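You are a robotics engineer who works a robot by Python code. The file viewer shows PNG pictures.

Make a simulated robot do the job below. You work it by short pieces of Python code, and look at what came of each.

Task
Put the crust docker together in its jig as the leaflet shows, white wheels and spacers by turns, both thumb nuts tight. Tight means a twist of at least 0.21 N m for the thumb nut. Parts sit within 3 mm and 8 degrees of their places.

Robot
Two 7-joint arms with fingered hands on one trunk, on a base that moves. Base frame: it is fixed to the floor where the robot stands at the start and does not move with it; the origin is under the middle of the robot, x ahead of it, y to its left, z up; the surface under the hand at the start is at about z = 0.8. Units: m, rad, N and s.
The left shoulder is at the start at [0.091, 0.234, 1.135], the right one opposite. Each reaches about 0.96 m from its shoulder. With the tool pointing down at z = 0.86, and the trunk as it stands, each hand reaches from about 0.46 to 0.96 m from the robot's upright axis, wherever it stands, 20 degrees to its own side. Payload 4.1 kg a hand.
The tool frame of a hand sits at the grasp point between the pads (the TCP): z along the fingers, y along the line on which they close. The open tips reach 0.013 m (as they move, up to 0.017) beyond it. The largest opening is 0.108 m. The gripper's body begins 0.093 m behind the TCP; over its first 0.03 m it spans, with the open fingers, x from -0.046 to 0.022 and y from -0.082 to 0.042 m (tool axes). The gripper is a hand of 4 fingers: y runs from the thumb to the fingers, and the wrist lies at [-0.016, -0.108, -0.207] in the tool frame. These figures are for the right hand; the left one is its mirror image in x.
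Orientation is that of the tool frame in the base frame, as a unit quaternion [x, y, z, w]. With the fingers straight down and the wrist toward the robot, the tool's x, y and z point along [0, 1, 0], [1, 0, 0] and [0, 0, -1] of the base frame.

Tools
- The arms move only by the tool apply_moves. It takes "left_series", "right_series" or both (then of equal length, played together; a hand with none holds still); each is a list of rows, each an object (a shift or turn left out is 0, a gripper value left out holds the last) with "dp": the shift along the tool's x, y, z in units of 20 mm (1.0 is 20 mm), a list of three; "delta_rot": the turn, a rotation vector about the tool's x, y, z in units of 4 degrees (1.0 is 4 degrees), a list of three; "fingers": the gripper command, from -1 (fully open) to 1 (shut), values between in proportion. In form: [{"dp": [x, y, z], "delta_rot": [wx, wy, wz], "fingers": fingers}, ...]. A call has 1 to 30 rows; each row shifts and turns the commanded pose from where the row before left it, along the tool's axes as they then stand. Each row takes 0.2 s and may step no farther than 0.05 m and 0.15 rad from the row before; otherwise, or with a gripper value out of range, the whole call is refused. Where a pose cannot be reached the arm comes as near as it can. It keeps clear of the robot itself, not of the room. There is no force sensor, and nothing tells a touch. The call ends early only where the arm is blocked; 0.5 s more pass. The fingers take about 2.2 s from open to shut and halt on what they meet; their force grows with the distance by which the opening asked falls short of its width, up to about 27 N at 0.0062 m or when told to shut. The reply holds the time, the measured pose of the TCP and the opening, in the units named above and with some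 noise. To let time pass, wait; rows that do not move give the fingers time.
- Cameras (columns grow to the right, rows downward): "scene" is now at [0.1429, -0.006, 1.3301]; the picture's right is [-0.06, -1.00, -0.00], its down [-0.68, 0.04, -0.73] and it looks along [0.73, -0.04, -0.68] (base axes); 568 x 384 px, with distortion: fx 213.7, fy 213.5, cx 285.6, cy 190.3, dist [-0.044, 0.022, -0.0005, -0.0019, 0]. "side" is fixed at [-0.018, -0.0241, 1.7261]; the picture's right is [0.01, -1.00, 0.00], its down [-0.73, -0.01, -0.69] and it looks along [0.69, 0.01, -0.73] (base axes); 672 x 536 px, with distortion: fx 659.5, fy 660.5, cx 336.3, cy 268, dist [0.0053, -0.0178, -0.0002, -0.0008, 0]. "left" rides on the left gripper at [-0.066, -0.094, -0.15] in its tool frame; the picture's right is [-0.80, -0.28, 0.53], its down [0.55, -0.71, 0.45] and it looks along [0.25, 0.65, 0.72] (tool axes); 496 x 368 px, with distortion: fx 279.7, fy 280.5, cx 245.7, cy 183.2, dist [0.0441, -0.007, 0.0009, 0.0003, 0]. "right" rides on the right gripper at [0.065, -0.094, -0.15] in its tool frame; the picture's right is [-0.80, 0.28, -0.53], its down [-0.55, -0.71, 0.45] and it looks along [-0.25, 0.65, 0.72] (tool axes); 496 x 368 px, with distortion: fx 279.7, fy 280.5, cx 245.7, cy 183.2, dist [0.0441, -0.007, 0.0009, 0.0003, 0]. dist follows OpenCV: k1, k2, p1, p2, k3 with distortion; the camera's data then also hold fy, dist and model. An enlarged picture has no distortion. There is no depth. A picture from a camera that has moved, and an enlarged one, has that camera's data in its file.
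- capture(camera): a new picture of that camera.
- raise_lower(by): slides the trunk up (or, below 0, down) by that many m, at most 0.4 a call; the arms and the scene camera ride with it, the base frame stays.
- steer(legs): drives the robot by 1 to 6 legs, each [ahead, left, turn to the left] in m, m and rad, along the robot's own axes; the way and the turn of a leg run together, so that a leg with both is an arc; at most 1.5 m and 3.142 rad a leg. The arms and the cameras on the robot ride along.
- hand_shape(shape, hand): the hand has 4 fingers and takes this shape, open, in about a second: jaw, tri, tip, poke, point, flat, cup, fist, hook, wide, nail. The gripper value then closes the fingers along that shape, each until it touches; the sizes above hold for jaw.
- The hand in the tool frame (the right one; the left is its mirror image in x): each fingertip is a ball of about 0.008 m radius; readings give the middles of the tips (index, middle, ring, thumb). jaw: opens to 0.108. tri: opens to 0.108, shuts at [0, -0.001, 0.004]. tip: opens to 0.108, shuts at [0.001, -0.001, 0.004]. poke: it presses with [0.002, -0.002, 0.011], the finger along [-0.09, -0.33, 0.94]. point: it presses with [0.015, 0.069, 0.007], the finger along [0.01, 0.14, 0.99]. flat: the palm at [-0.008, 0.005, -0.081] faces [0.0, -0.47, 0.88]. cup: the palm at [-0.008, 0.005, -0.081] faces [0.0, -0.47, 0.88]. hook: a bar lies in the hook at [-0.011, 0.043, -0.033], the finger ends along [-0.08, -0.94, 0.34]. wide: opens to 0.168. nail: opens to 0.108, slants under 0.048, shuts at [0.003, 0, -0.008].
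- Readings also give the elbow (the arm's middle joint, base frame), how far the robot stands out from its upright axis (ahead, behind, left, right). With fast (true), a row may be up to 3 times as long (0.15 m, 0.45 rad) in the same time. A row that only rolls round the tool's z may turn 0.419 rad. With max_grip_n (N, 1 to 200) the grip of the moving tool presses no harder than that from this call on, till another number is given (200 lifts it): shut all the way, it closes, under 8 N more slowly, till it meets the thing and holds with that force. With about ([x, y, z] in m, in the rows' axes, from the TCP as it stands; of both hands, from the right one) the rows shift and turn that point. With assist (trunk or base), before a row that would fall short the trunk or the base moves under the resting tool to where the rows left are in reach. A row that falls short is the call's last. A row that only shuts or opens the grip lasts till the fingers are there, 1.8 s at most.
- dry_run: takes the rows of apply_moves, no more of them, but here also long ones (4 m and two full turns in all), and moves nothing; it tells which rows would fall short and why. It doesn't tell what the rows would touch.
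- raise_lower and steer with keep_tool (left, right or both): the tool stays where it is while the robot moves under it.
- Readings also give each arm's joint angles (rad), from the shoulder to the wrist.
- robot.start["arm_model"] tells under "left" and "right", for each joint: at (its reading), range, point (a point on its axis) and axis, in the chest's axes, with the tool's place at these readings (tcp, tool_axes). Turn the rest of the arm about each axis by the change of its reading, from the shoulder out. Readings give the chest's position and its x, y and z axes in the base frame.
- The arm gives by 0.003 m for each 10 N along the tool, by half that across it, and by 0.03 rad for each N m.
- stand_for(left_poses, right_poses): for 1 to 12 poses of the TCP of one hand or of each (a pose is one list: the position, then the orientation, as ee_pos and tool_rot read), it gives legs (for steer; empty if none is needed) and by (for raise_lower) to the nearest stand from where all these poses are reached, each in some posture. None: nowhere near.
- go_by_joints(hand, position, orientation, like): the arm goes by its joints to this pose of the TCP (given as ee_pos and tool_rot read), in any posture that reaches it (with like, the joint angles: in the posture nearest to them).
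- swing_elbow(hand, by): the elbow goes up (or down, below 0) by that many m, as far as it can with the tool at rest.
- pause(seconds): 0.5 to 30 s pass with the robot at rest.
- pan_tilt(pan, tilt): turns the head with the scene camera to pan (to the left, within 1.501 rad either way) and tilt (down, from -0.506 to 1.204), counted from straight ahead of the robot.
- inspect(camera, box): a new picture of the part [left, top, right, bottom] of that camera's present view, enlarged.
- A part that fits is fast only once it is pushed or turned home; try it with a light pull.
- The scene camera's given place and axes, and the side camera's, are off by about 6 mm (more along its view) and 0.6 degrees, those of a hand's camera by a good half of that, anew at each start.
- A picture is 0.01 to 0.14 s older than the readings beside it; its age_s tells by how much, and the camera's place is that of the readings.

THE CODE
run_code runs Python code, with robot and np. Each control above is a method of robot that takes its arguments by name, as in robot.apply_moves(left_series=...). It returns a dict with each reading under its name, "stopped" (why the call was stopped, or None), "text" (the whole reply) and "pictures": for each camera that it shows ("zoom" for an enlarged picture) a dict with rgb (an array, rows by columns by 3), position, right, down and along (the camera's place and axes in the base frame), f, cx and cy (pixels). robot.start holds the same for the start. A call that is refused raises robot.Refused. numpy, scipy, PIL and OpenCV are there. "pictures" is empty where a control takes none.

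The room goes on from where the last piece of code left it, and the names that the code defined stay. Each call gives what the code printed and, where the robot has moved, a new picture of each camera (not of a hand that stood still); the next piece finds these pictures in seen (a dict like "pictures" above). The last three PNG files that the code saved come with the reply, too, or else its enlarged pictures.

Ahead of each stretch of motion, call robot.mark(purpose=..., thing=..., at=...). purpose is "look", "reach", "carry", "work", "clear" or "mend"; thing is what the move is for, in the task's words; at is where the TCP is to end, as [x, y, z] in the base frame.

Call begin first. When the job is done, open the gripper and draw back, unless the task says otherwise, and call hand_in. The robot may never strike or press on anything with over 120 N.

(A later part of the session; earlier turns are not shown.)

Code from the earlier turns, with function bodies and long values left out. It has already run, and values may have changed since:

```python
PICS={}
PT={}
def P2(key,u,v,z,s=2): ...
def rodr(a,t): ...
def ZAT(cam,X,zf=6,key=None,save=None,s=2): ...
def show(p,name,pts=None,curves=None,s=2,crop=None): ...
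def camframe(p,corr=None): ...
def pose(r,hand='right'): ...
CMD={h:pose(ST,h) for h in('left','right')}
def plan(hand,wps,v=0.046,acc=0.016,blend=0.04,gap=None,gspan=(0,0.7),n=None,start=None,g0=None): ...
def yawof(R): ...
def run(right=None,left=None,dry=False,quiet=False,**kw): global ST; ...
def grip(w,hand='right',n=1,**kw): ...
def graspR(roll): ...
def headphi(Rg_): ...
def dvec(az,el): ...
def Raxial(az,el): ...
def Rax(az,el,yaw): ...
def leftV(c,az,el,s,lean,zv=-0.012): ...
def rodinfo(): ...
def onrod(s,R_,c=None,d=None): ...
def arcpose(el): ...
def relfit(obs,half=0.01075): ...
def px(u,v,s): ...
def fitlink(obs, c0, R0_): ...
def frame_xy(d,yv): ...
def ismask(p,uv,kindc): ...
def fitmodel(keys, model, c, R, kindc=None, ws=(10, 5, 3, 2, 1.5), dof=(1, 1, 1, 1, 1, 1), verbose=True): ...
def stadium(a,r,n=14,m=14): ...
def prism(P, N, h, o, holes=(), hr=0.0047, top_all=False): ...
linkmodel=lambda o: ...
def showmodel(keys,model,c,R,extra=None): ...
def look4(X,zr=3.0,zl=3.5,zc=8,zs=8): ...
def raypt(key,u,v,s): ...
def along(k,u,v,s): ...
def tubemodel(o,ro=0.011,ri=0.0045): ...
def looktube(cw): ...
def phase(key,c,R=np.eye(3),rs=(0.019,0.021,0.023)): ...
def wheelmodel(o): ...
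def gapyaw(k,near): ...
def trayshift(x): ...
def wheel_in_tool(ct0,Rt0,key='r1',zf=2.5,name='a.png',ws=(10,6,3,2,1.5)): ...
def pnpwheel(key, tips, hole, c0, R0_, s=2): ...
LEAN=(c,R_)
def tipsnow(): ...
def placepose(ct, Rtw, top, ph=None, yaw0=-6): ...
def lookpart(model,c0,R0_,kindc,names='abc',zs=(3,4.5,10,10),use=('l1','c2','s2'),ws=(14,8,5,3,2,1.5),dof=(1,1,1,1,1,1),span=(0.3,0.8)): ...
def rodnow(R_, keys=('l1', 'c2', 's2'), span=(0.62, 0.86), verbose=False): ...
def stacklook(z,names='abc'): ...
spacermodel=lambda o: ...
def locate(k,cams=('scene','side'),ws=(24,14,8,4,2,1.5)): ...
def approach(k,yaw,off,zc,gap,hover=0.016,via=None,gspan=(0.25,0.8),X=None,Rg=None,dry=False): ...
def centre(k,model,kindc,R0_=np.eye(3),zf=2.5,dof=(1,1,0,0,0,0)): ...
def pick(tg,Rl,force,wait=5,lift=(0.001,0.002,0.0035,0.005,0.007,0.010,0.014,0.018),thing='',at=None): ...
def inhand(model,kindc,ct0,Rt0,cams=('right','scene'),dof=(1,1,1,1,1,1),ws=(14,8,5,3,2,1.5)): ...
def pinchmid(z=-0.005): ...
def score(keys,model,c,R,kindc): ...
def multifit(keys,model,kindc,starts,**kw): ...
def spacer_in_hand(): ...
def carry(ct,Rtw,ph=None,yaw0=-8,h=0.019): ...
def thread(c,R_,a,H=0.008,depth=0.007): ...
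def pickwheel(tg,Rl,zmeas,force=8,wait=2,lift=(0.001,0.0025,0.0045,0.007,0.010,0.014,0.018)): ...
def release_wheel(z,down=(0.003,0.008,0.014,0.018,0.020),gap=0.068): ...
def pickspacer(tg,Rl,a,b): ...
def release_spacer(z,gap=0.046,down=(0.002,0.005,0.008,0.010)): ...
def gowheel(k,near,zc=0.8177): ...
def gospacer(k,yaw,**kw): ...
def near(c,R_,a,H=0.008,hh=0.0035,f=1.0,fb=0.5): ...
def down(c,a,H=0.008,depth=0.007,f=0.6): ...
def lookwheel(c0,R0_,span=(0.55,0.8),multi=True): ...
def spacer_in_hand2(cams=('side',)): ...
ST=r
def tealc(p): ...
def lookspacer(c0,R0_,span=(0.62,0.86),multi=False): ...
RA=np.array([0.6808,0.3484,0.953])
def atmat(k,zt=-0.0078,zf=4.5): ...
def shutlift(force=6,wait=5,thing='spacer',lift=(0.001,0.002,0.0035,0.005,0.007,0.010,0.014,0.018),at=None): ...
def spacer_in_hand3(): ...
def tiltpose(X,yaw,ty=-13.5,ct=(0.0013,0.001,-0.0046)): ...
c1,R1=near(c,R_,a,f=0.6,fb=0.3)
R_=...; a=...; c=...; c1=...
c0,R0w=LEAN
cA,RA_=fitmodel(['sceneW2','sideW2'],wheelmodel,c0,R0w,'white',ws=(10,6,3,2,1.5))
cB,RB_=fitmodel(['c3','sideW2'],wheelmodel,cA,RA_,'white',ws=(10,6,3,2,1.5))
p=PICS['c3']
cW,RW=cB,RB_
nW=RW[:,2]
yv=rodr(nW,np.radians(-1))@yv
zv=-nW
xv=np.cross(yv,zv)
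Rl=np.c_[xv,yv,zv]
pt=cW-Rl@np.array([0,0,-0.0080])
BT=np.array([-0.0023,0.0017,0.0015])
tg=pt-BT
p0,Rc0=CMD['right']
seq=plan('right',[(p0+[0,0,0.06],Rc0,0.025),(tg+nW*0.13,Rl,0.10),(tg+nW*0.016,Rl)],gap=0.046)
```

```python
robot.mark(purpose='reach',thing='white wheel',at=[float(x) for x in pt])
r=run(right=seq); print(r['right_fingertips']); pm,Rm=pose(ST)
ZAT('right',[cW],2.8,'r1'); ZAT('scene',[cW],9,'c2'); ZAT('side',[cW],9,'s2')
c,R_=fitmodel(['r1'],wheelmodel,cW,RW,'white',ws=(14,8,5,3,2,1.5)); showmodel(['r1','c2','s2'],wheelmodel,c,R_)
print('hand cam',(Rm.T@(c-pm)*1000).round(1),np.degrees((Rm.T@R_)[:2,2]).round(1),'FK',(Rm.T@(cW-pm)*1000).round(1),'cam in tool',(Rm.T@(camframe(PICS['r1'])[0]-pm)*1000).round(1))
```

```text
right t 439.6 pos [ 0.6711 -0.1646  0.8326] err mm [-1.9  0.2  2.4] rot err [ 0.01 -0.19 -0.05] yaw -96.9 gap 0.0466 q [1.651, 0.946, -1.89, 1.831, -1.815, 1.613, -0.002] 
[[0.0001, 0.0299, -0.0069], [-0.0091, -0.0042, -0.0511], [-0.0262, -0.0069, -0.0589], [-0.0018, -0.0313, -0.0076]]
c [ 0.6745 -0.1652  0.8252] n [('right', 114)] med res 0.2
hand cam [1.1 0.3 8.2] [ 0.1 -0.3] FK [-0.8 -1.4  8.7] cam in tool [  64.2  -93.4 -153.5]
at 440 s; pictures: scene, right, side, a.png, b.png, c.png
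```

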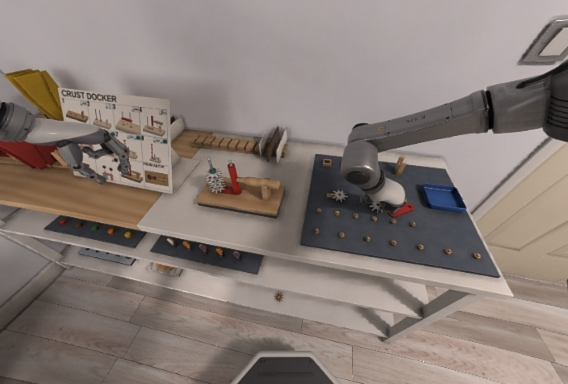

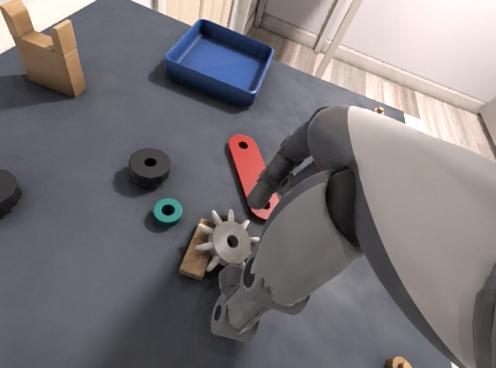

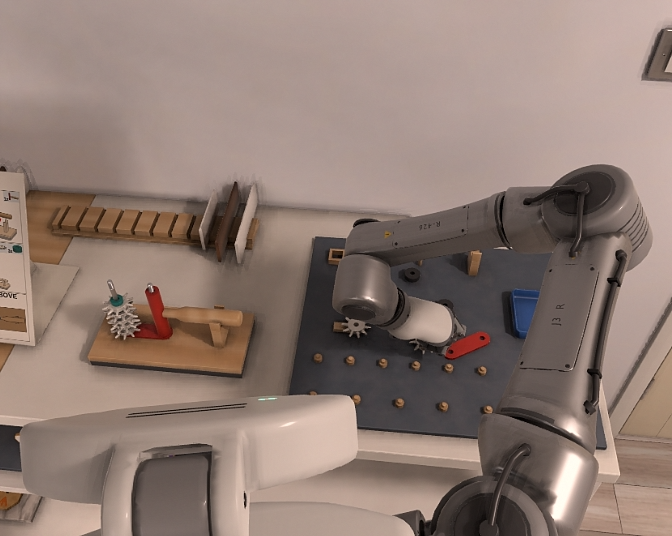

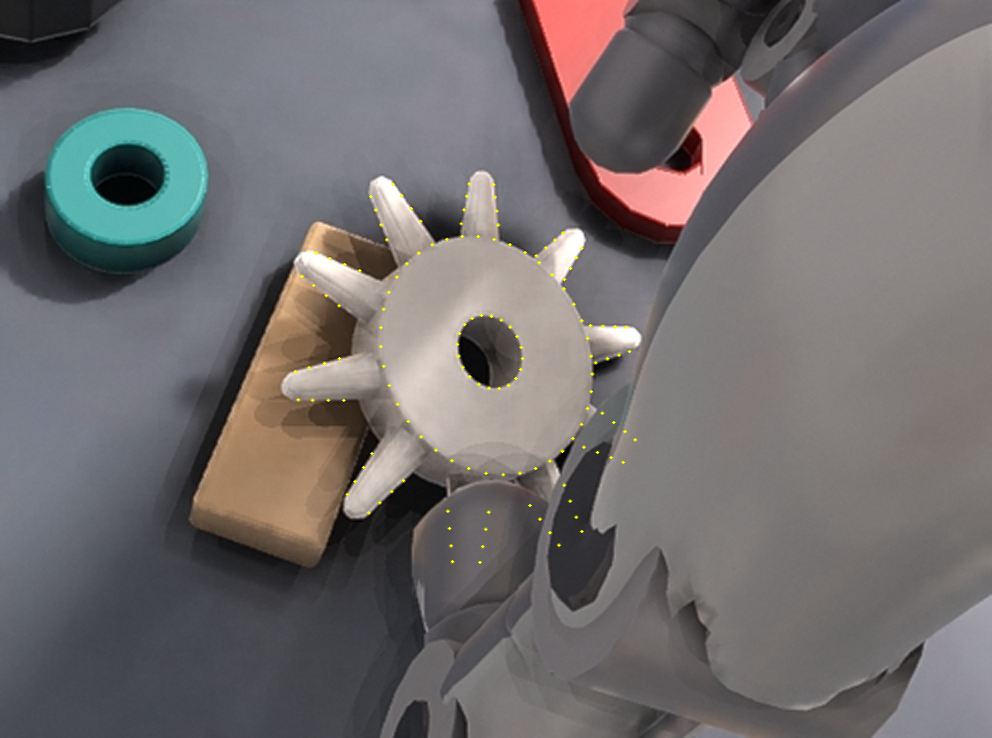

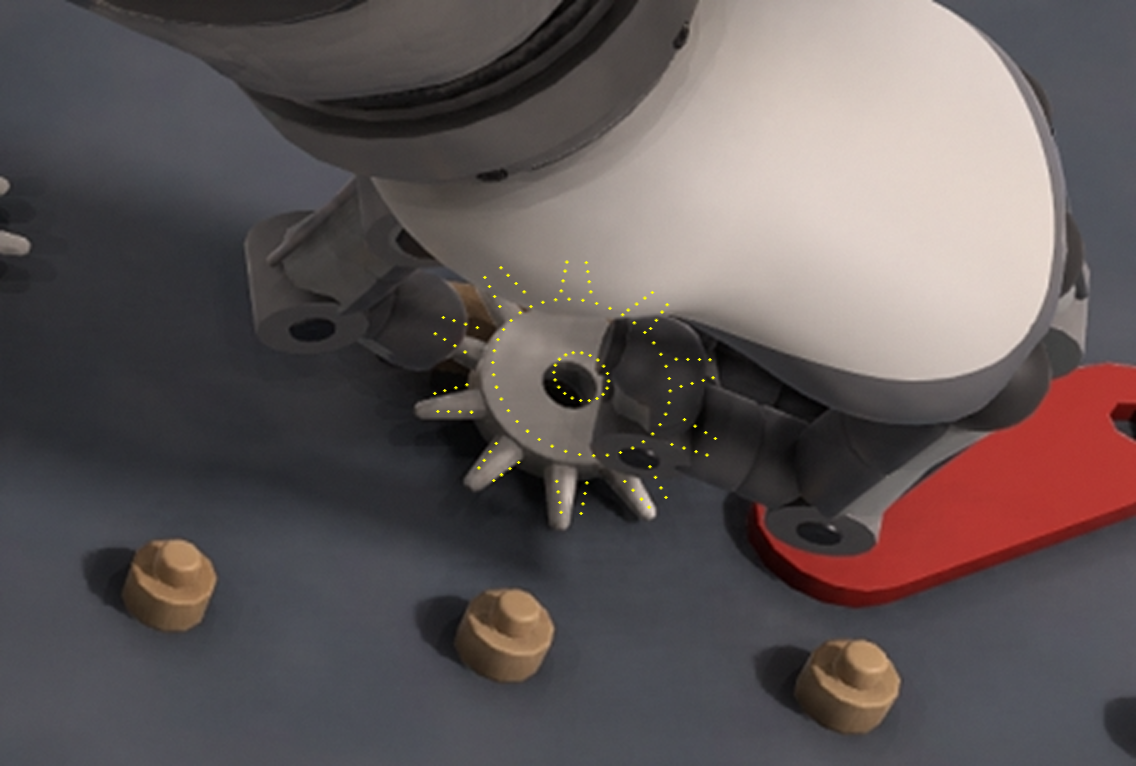

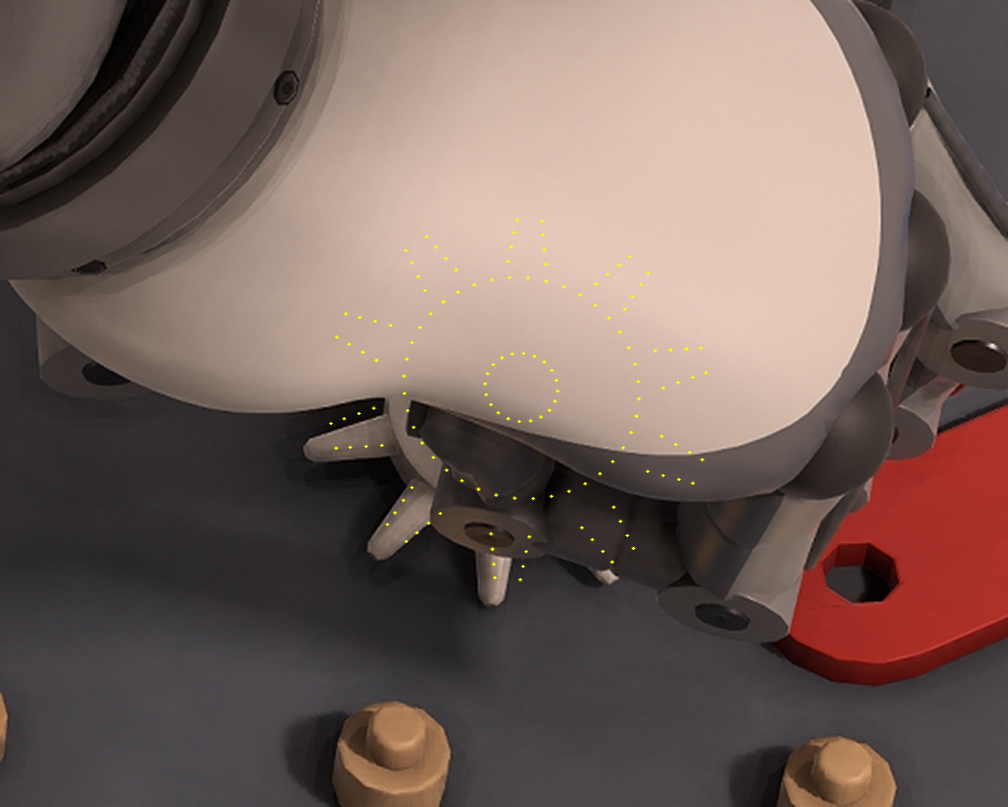

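```python
tg=CMD['right'][0]+Rl@np.array([0.0003,0,0.0159])
r=run(right=plan('right',[(tg,Rl)],v=0.006,acc=0.004)); print(r['right_fingertips'])
pm,Rm=pose(ST); ZAT('right',[cW],2.8,'r1'); c,R_=fitmodel(['r1'],wheelmodel,cW+[0.001,-0.001,0.001],RW,'white',ws=(14,8,5,3,2,1.5)); a=Rm.T@(c-pm); b=Rm.T@(cW-pm)
print('hand cam',(a*1000).round(1),np.degrees((Rm.T@R_)[:2,2]).round(1),'FK',(b*1000).round(1))
if abs((a+b)[2]/2+0.008)<0.0013 and abs((a+b)[0]/2)<0.0017:
    r=grip(0.0,n=2,max_grip_n=8)
    robot.mark(purpose='carry',thing='white wheel',at=[float(RA[0]),float(RA[1]),0.935])
    p0,Rc0=CMD['right']; u=(nW+[0,0,1.]); u/=np.linalg.norm(u)
    r=run(right=[(p0+u*d,Rc0,0.0) for d in(0.001,0.0025,0.0045,0.007,0.010,0.014,0.018)]); print(r['right_fingertips'])
    pm,Rm=pose(ST); X=pm+Rm@np.array([0.0005,-0.004,-0.003]); ZAT('right',[X],3.2,'r1'); ZAT('scene',[X],12,'c2')
    starts=[(pm+Rm@np.array([dx,dy,-0.003]),RW) for dx in(0,0.0015) for dy in(0.001,-0.002,-0.005,-0.008)]
    c,R_=multifit(['r1'],wheelmodel,'white',starts,ws=(14,8,5,3,2,1.5),dof=(1,1,1,1,1,1)); showmodel(['r1','c2'],wheelmodel,c,R_)
    ct,Rtw=Rm.T@(c-pm),Rm.T@R_; print((ct*1000).round(1),np.degrees(Rtw[:2,2]).round(1))
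else: showmodel(['r1'],wheelmodel,c,R_)
```

```text
right t 440.9 pos [ 0.6765 -0.1632  0.8161] err mm [-1.6  2.   1. ] rot err [ 0.15 -0.09 -0.15] yaw -97.0 gap 0.0466 q [1.625, 0.923, -1.894, 1.798, -1.833, 1.595, -0.002] 
[[0.0001, 0.0299, -0.0069], [-0.0091, -0.0042, -0.0511], [-0.0262, -0.0069, -0.0589], [-0.0018, -0.0313, -0.0076]]
c [ 0.6743 -0.1638  0.8234] n [('right', 111)] med res 0.07
hand cam [ 0.2  0.8 -7.6] [ 0.2 -0.2] FK [-0.7  0.4 -8.6]
right t 442.2 pos [ 0.6758 -0.1619  0.8182] err mm [-2.3  3.3  3.1] rot err [ 0.13 -0.2  -0.04] yaw -96.9 gap 0.0257 q [1.627, 0.927, -1.894, 1.801, -1.833, 1.597, -0.003] 
[[0.0015, 0.0212, -0.0063], [-0.0091, -0.0042, -0.0511], [-0.0262, -0.0069, -0.0589], [-0.0004, -0.0256, -0.0084]]
right t 444.1 pos [ 0.6731 -0.164   0.8342] err mm [-2.3  1.   1.3] rot err [ 0.13 -0.2  -0.04] yaw -96.9 gap 0.015 q [1.66, 0.942, -1.902, 1.822, -1.81, 1.602, -0.007] 
[[0.0025, 0.0145, -0.0033], [-0.0092, -0.003, -0.0518], [-0.0262, -0.0069, -0.0589], [-0.001, -0.0269, -0.0072]]
score 64.5
[ 0.7 -3.3 -2.3] [5.2 3. ]
at 444 s; pictures: scene, right, side, a.png, b.png
```

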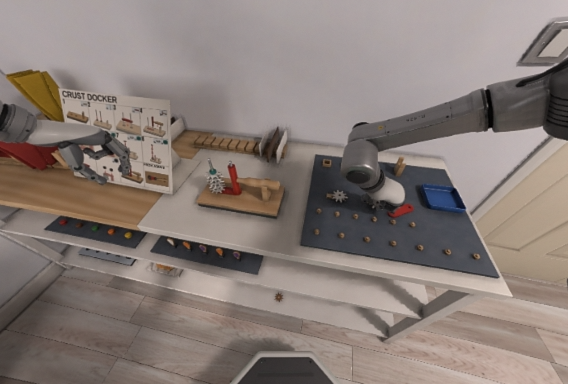

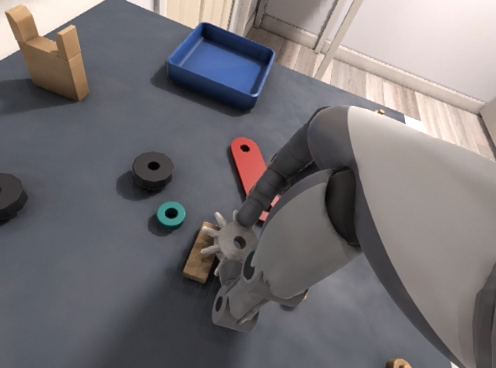

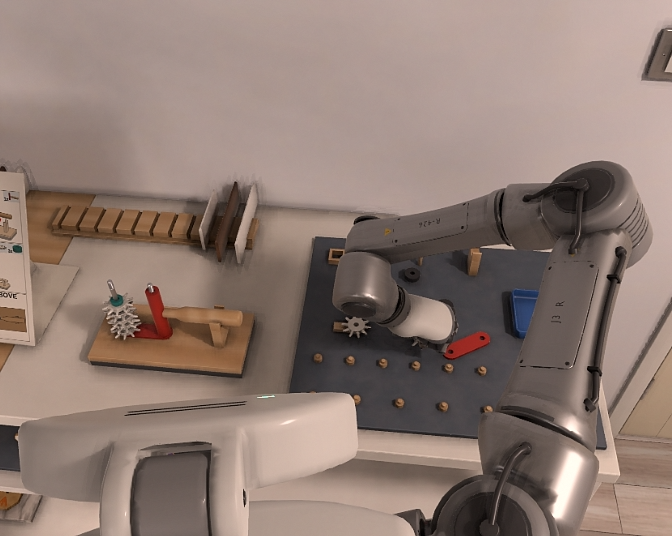

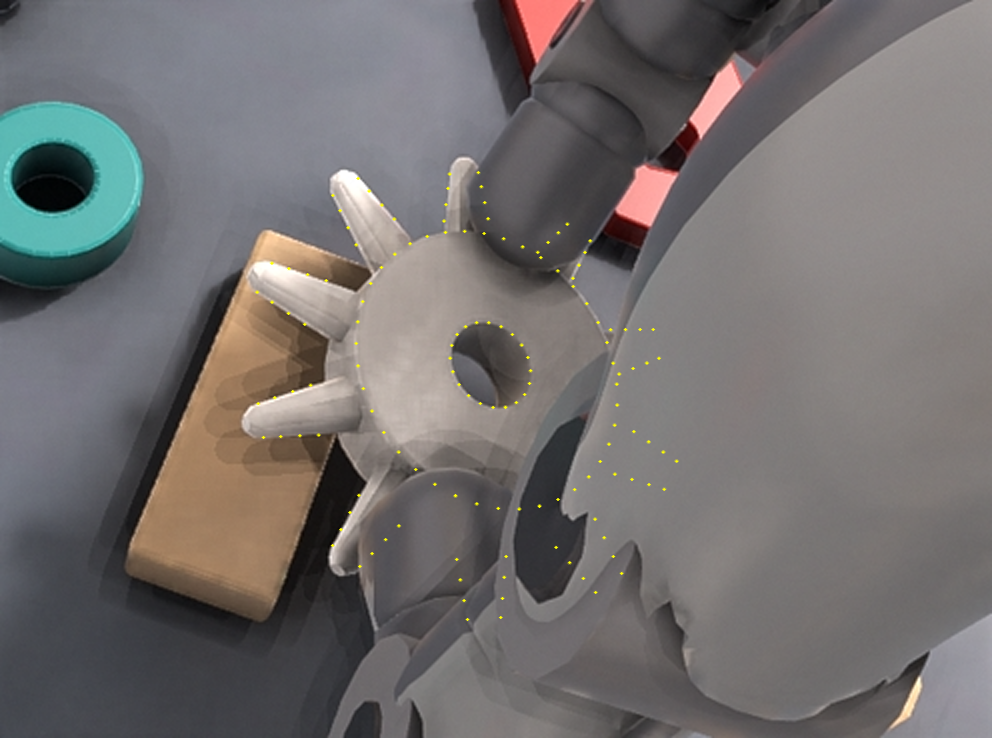

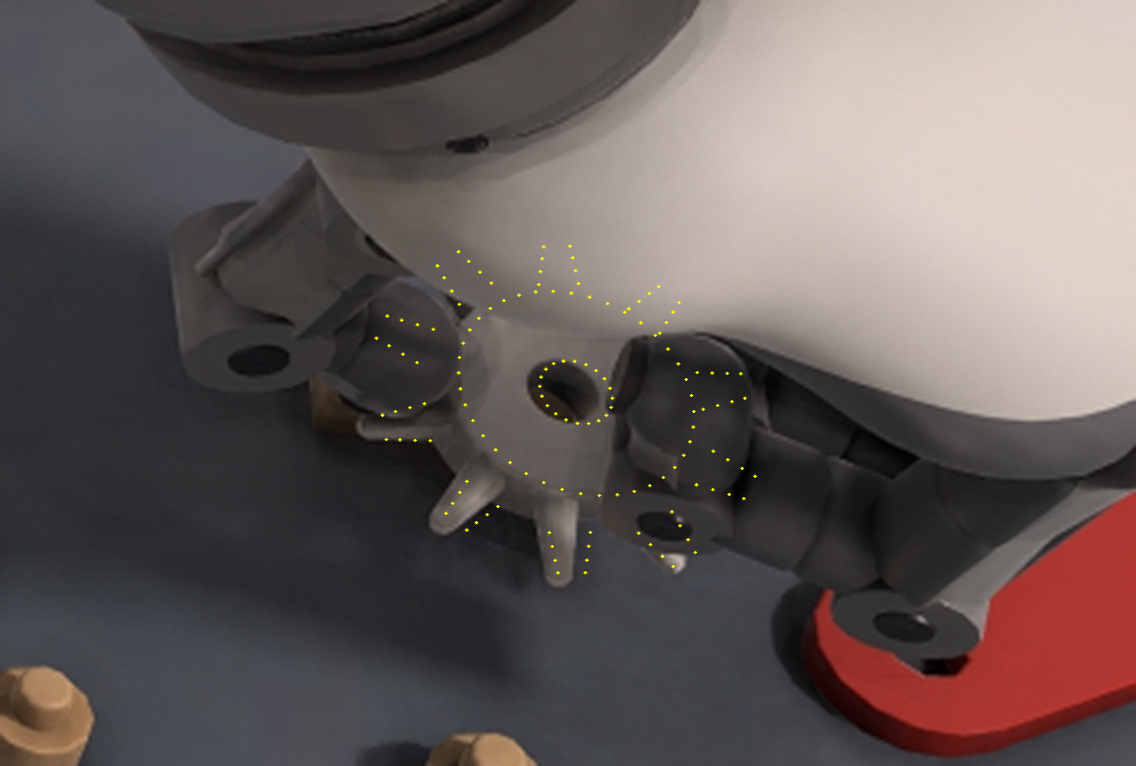

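```python
ct=ct+[-0.0005,-0.0007,-0.0012]
pm,Rm=carry(ct,Rtw,30,0,0.018)
c,R_,a=lookwheel(pm+Rm@ct,Rm@Rtw,span=(0.70,0.82))
```

```text
right t 449.3 pos [0.6841 0.3493 0.9672] err mm [-2.1  2.1  0.8] rot err [ 0.01 -0.08 -0.22] yaw 8.8 gap 0.0172 q [1.939, 0.225, -1.583, 1.203, -1.838, 1.145, -1.632] 
[[0.0021, 0.0144, -0.0053], [-0.0089, -0.0036, -0.0625], [-0.0272, -0.0053, -0.0701], [-0.001, -0.0269, -0.0072]]
score 173.4
rod [0.6812 0.3486 0.953 ] bottom-rod [-0.   0.3  8.6] tilt [-1.2 -0.4] phase 31.33163314011459 in tool [ 0.3 -3.  -2.6]
at 449 s; pictures: scene, right, side, a.png, b.png, c.png
```

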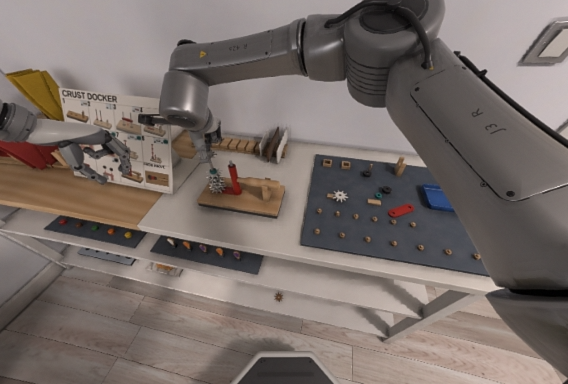

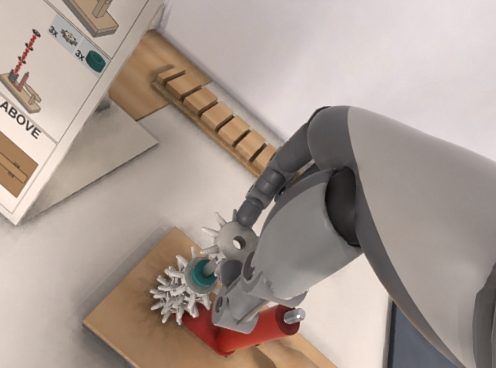

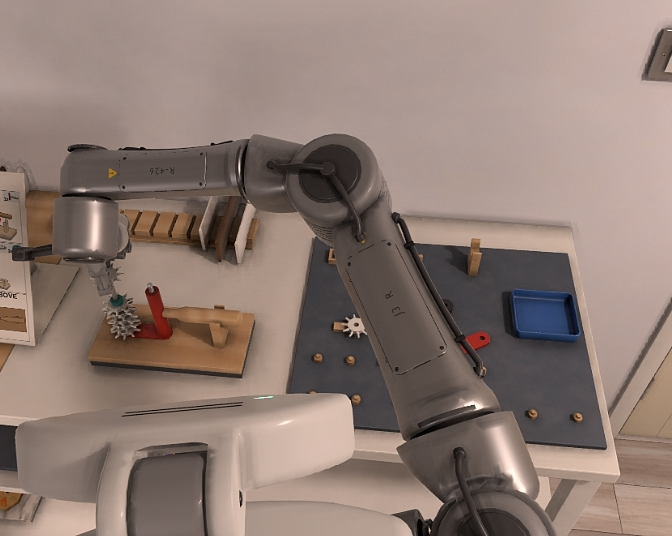

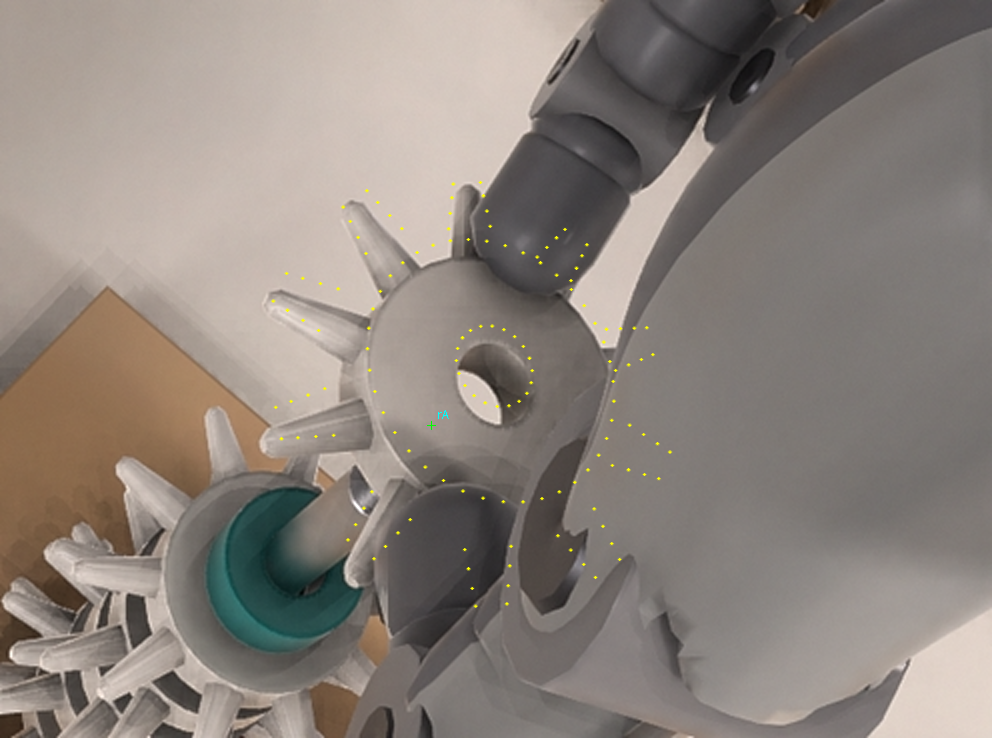

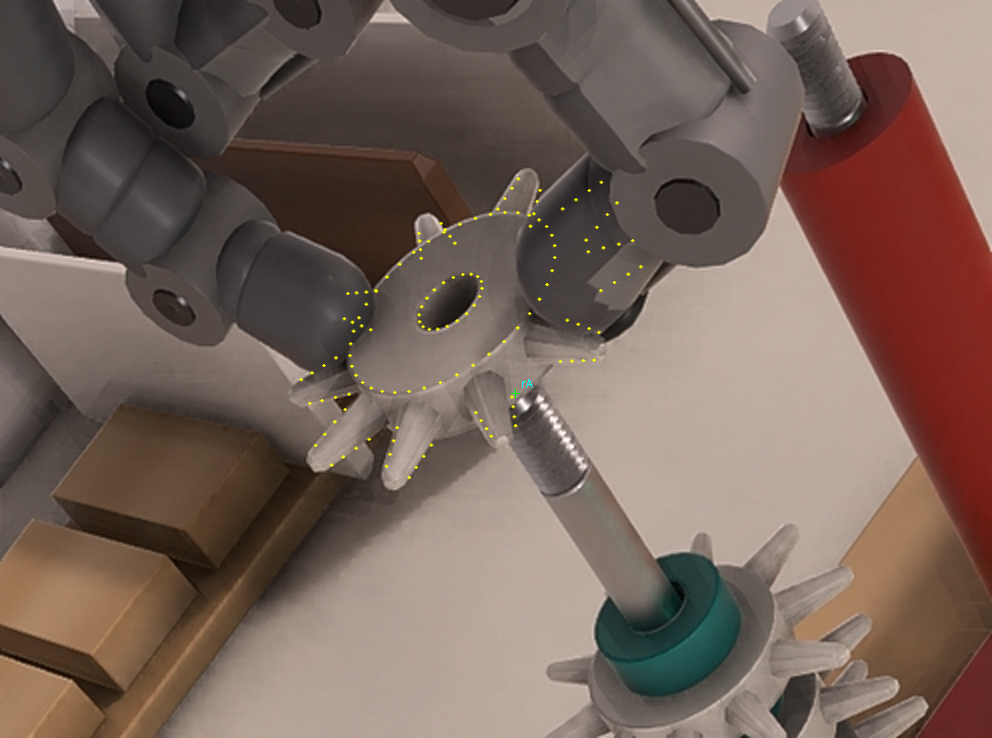

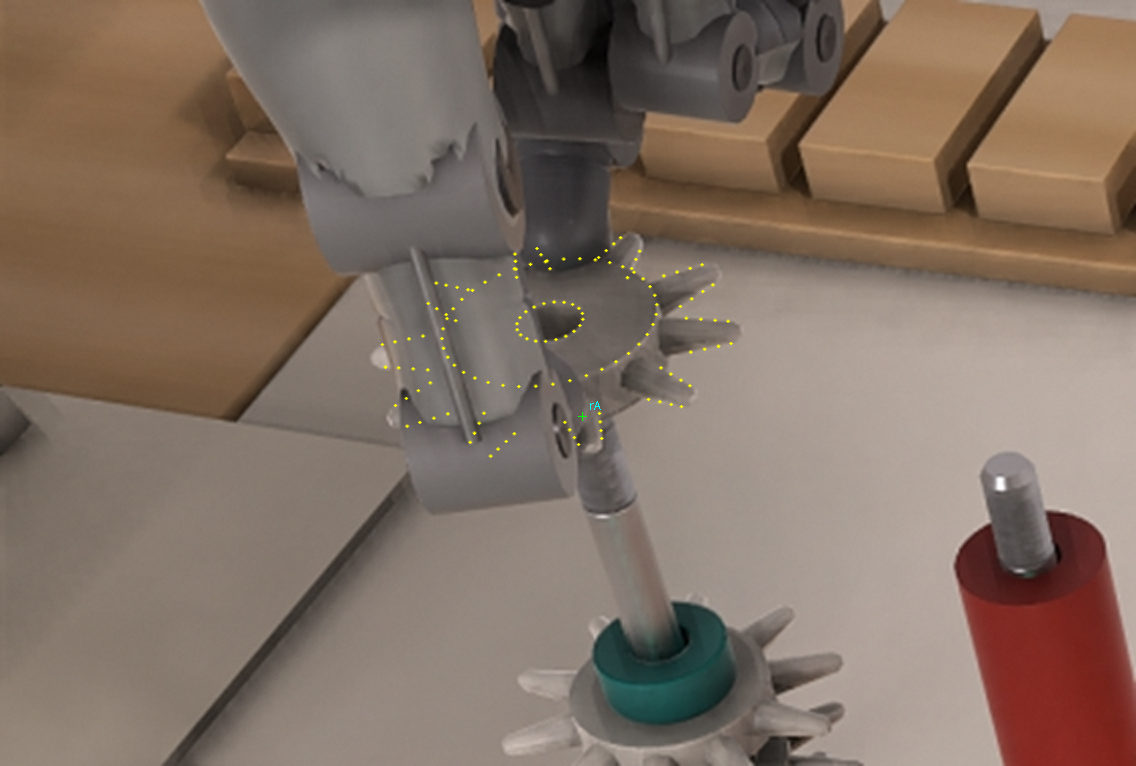

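```python
c1,R1=thread(c,R_,a)
c,R_,a=lookwheel(c1,R1,span=(0.70,0.80),multi=False)
```

```text
right t 451.4 pos [0.6855 0.349  0.9518] err mm [-0.9  2.1  1.1] rot err [ 0.06 -0.29 -0.26] yaw 8.8 gap 0.0172 q [1.915, 0.215, -1.59, 1.192, -1.838, 1.134, -1.639] 
[[0.0021, 0.0144, -0.0053], [-0.0089, -0.0036, -0.0625], [-0.0272, -0.0053, -0.0701], [-0.001, -0.0269, -0.0072]]
score 184.1
rod [0.6809 0.3487 0.953 ] bottom-rod [ 0.6 -0.5 -6.9] tilt [ 0.1 -0. ] phase 31.10392673961003 in tool [-0.  -3.9 -2.5]
at 451 s; pictures: scene, right, side, a.png, b.png, c.png
```

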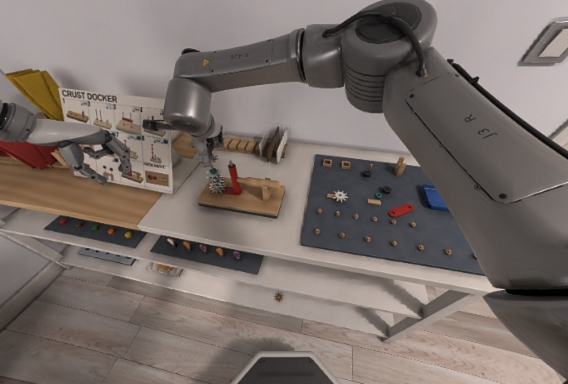

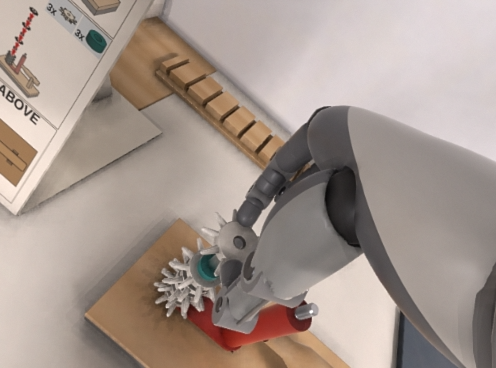

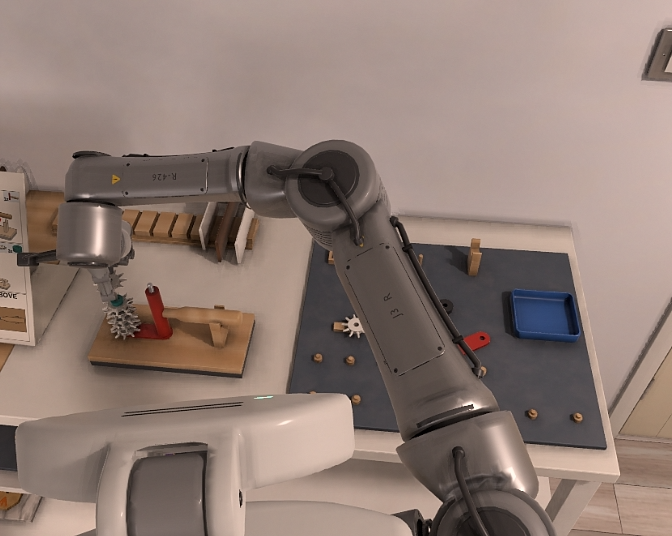

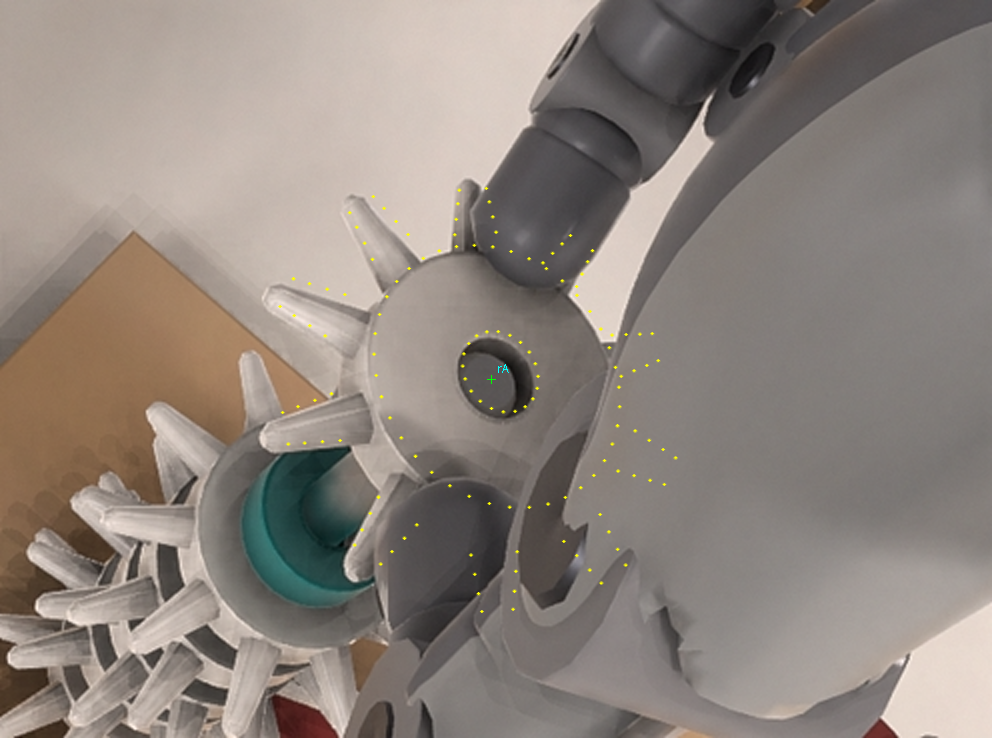

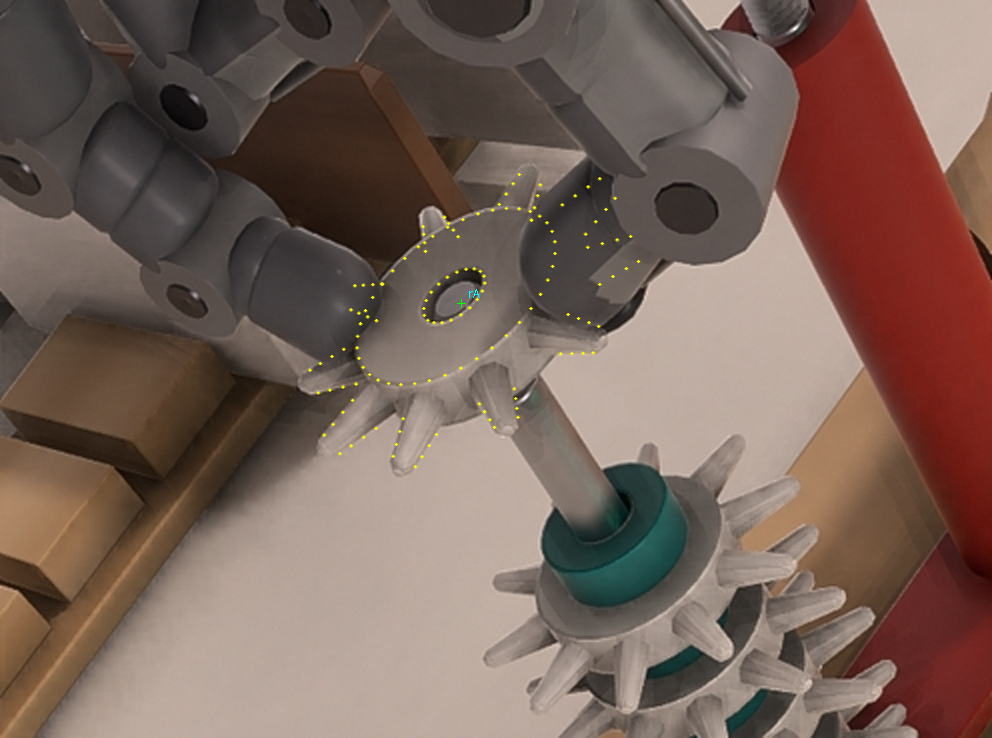

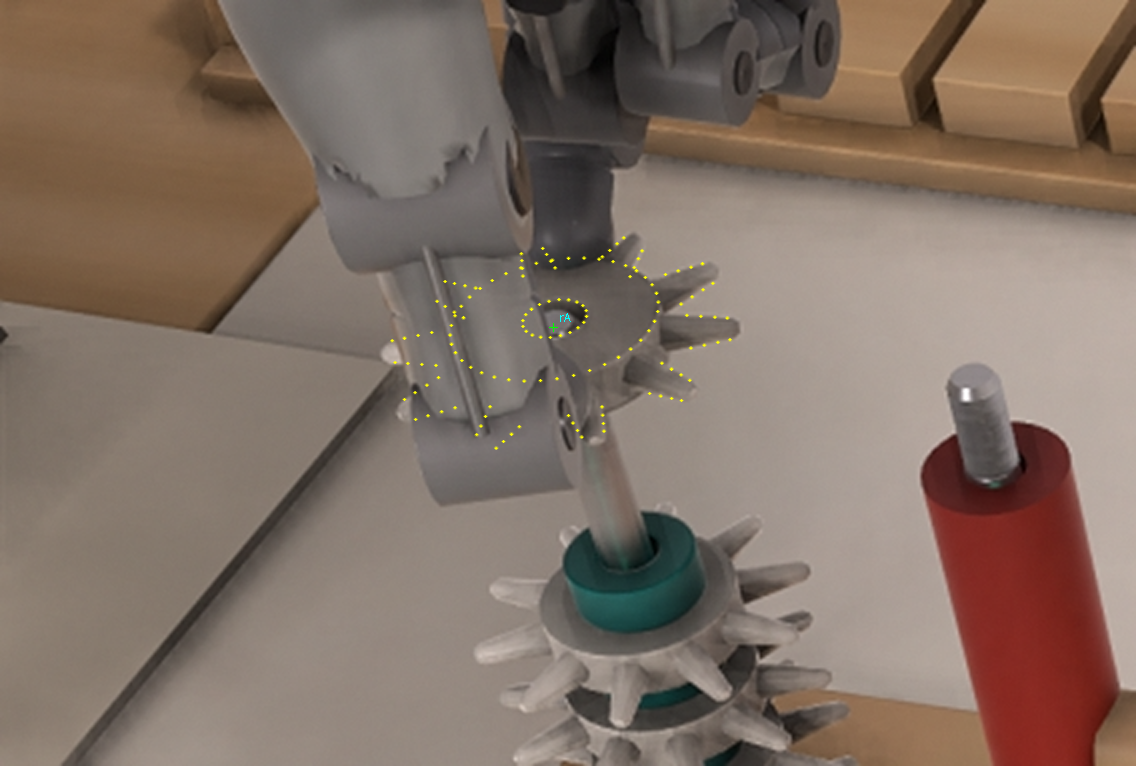

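```python
release_wheel(0.918,down=(0.003,0.008,0.013,0.016))
p=ZAT('scene',[PT['S5']],9,'c3')
c,R_=fitmodel(['c3'],spacermodel,PT['S5'],np.eye(3),'teal',ws=(8,4,2,1.5),dof=(1,1,0,0,0,0)); PT['S5']=c
show(p,'c.png',{'S':c,'n':PT['nut2'],'bk':np.array([0.6926,-0.157,0.818])})
```

```text
right t 452.3 pos [0.6849 0.3501 0.9425] err mm [-1.5  3.2  7.8] rot err [ 0.23 -0.45 -0.18] yaw 8.8 gap 0.0185 q [1.902, 0.204, -1.599, 1.185, -1.852, 1.122, -1.628] 
[[0.0028, 0.0137, -0.0044], [-0.0089, -0.0036, -0.0625], [-0.0272, -0.0053, -0.0701], [-0.0011, -0.0273, -0.0076]]
right t 453.8 pos [0.6846 0.3502 0.9351] err mm [-1.8  3.3  0.4] rot err [-0.04 -0.06 -0.25] yaw 8.8 gap 0.0682 q [1.895, 0.201, -1.604, 1.185, -1.854, 1.121, -1.627] 
[[0.001, 0.0414, 0.002], [-0.0096, -0.0045, -0.0511], [-0.0264, -0.0082, -0.0602], [-0.0036, -0.0418, 0.0015]]
c [0.6807 0.3483 0.9172] n [('left', 101), ('scene', 118), ('side', 99)] med res 0.29
phase 1.4868672690508489
c [ 0.7243 -0.1761  0.8178] n [('scene', 92)] med res 0.21
at 454 s; pictures: scene, right, side, a.png, b.png, c.png
```

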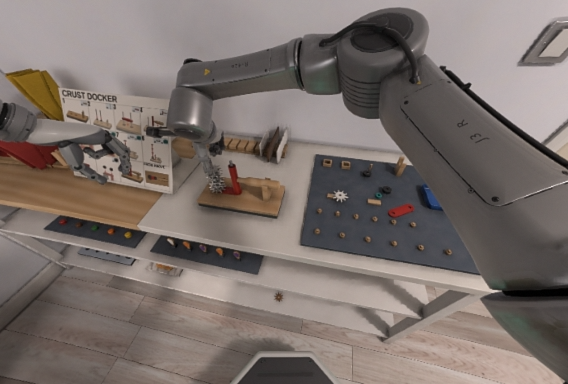

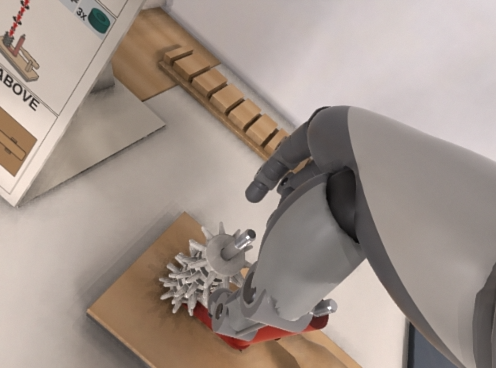

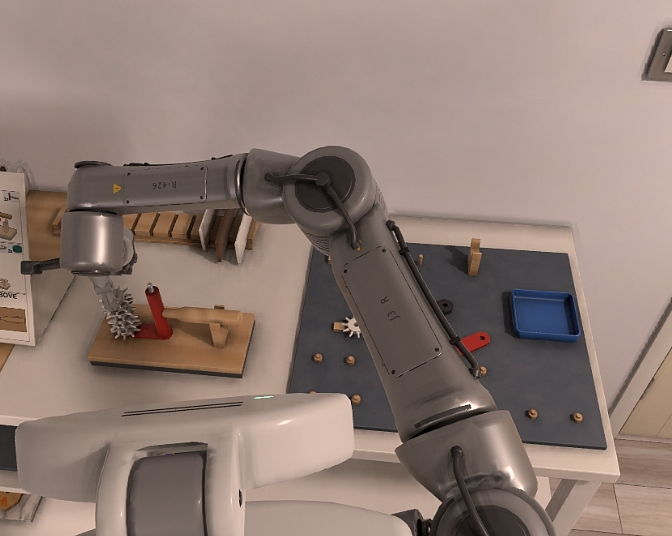

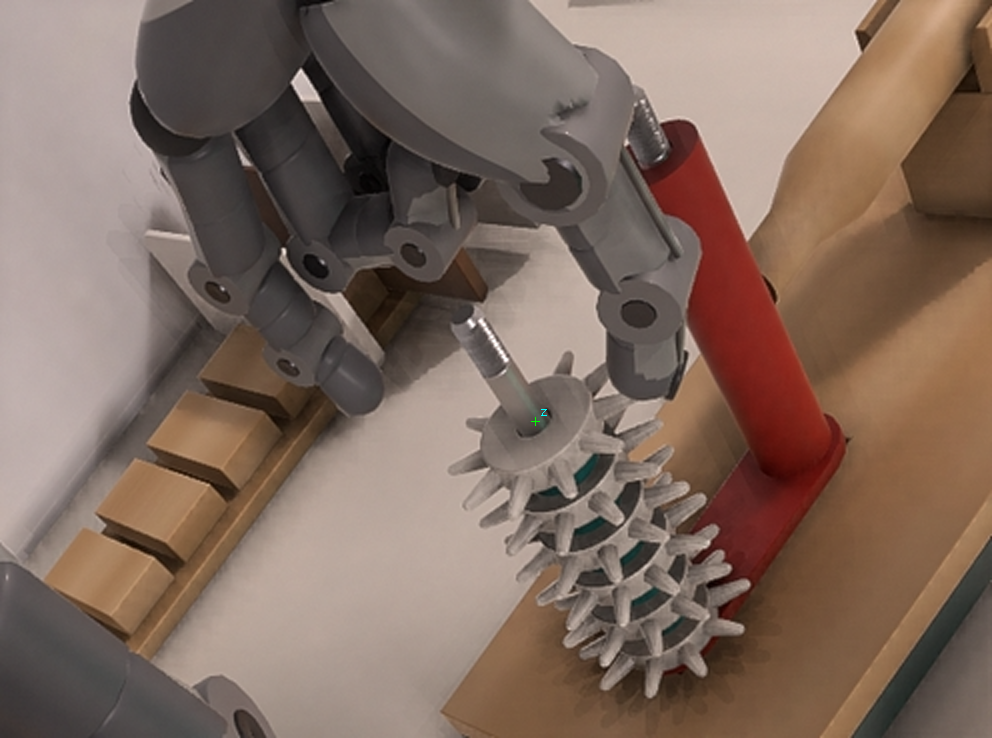

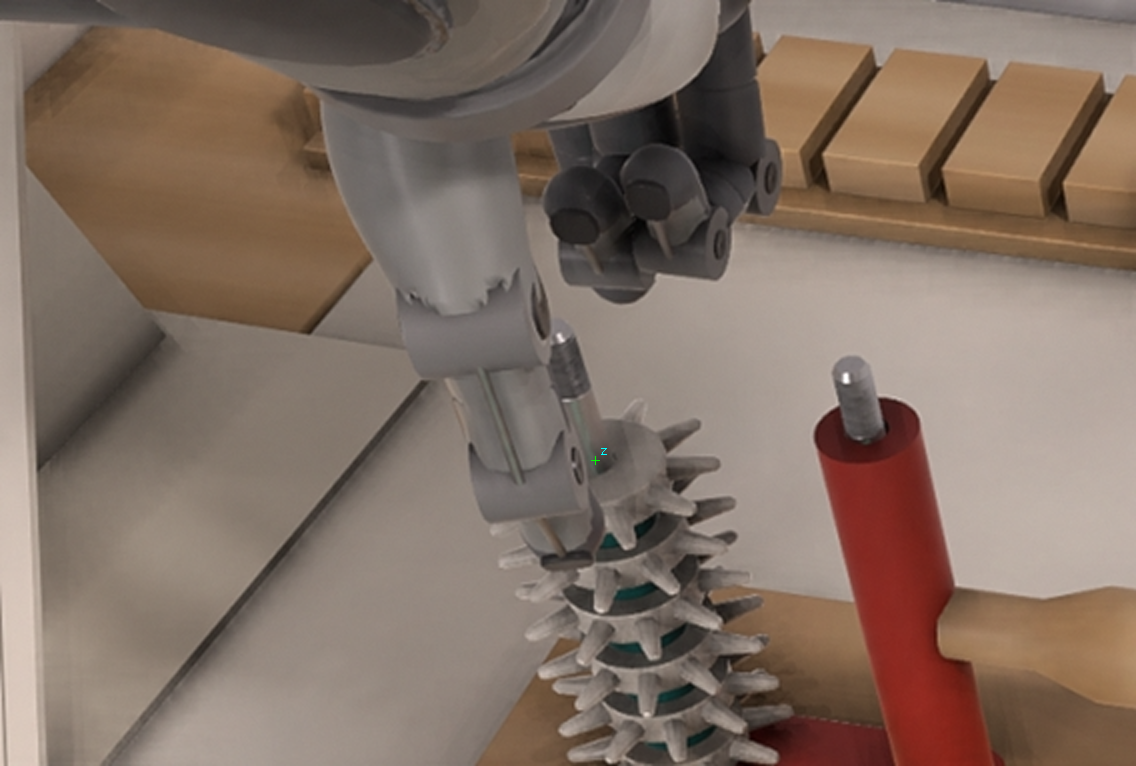

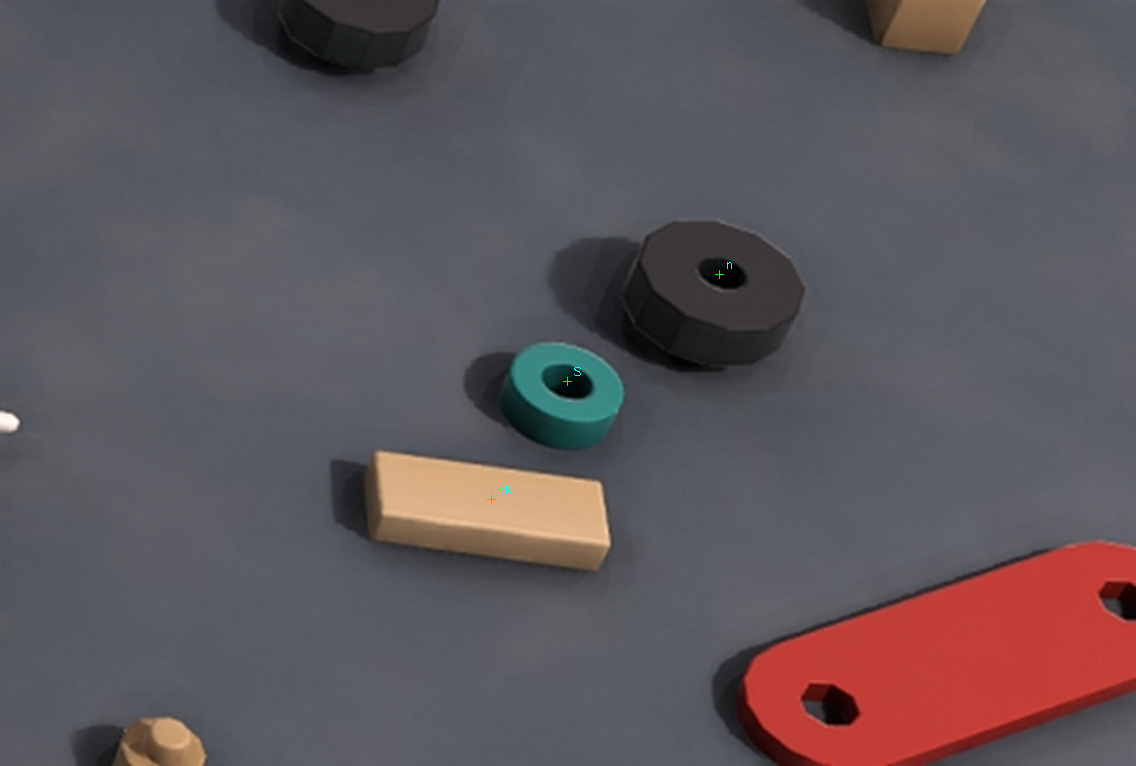

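```python
print('block corners',P2('c3',601,481,0.818),P2('c3',610,545,0.818),P2('c3',377,452,0.818))
pt,Rl=tiltpose(PT['S5'],33); tg=pt-np.array([-0.002,0.0015,0.0012])
p0,Rc0=CMD['right']
seq=plan('right',[(p0+[0,0,0.06],Rc0,0.025),(tg+[0,0,0.13],Rl,0.10),(tg+[0,0,0.016],Rl)],gap=0.029,gspan=(0.25,0.8))
r=run(right=seq+[(tg,Rl,0.029)],dry=True)
```

```text
block corners [ 0.6994 -0.1774  0.818 ] [ 0.684  -0.1761  0.818 ] [ 0.702  -0.1383  0.818 ]
19 rows: every row is in reach
right fingertips at the last pose, as now bent (base frame): [[0.757, -0.156, 0.802], [0.735, -0.182, 0.864], [0.743, -0.197, 0.874], [0.691, -0.203, 0.823]]
at 454 s; pictures: scene, side
```

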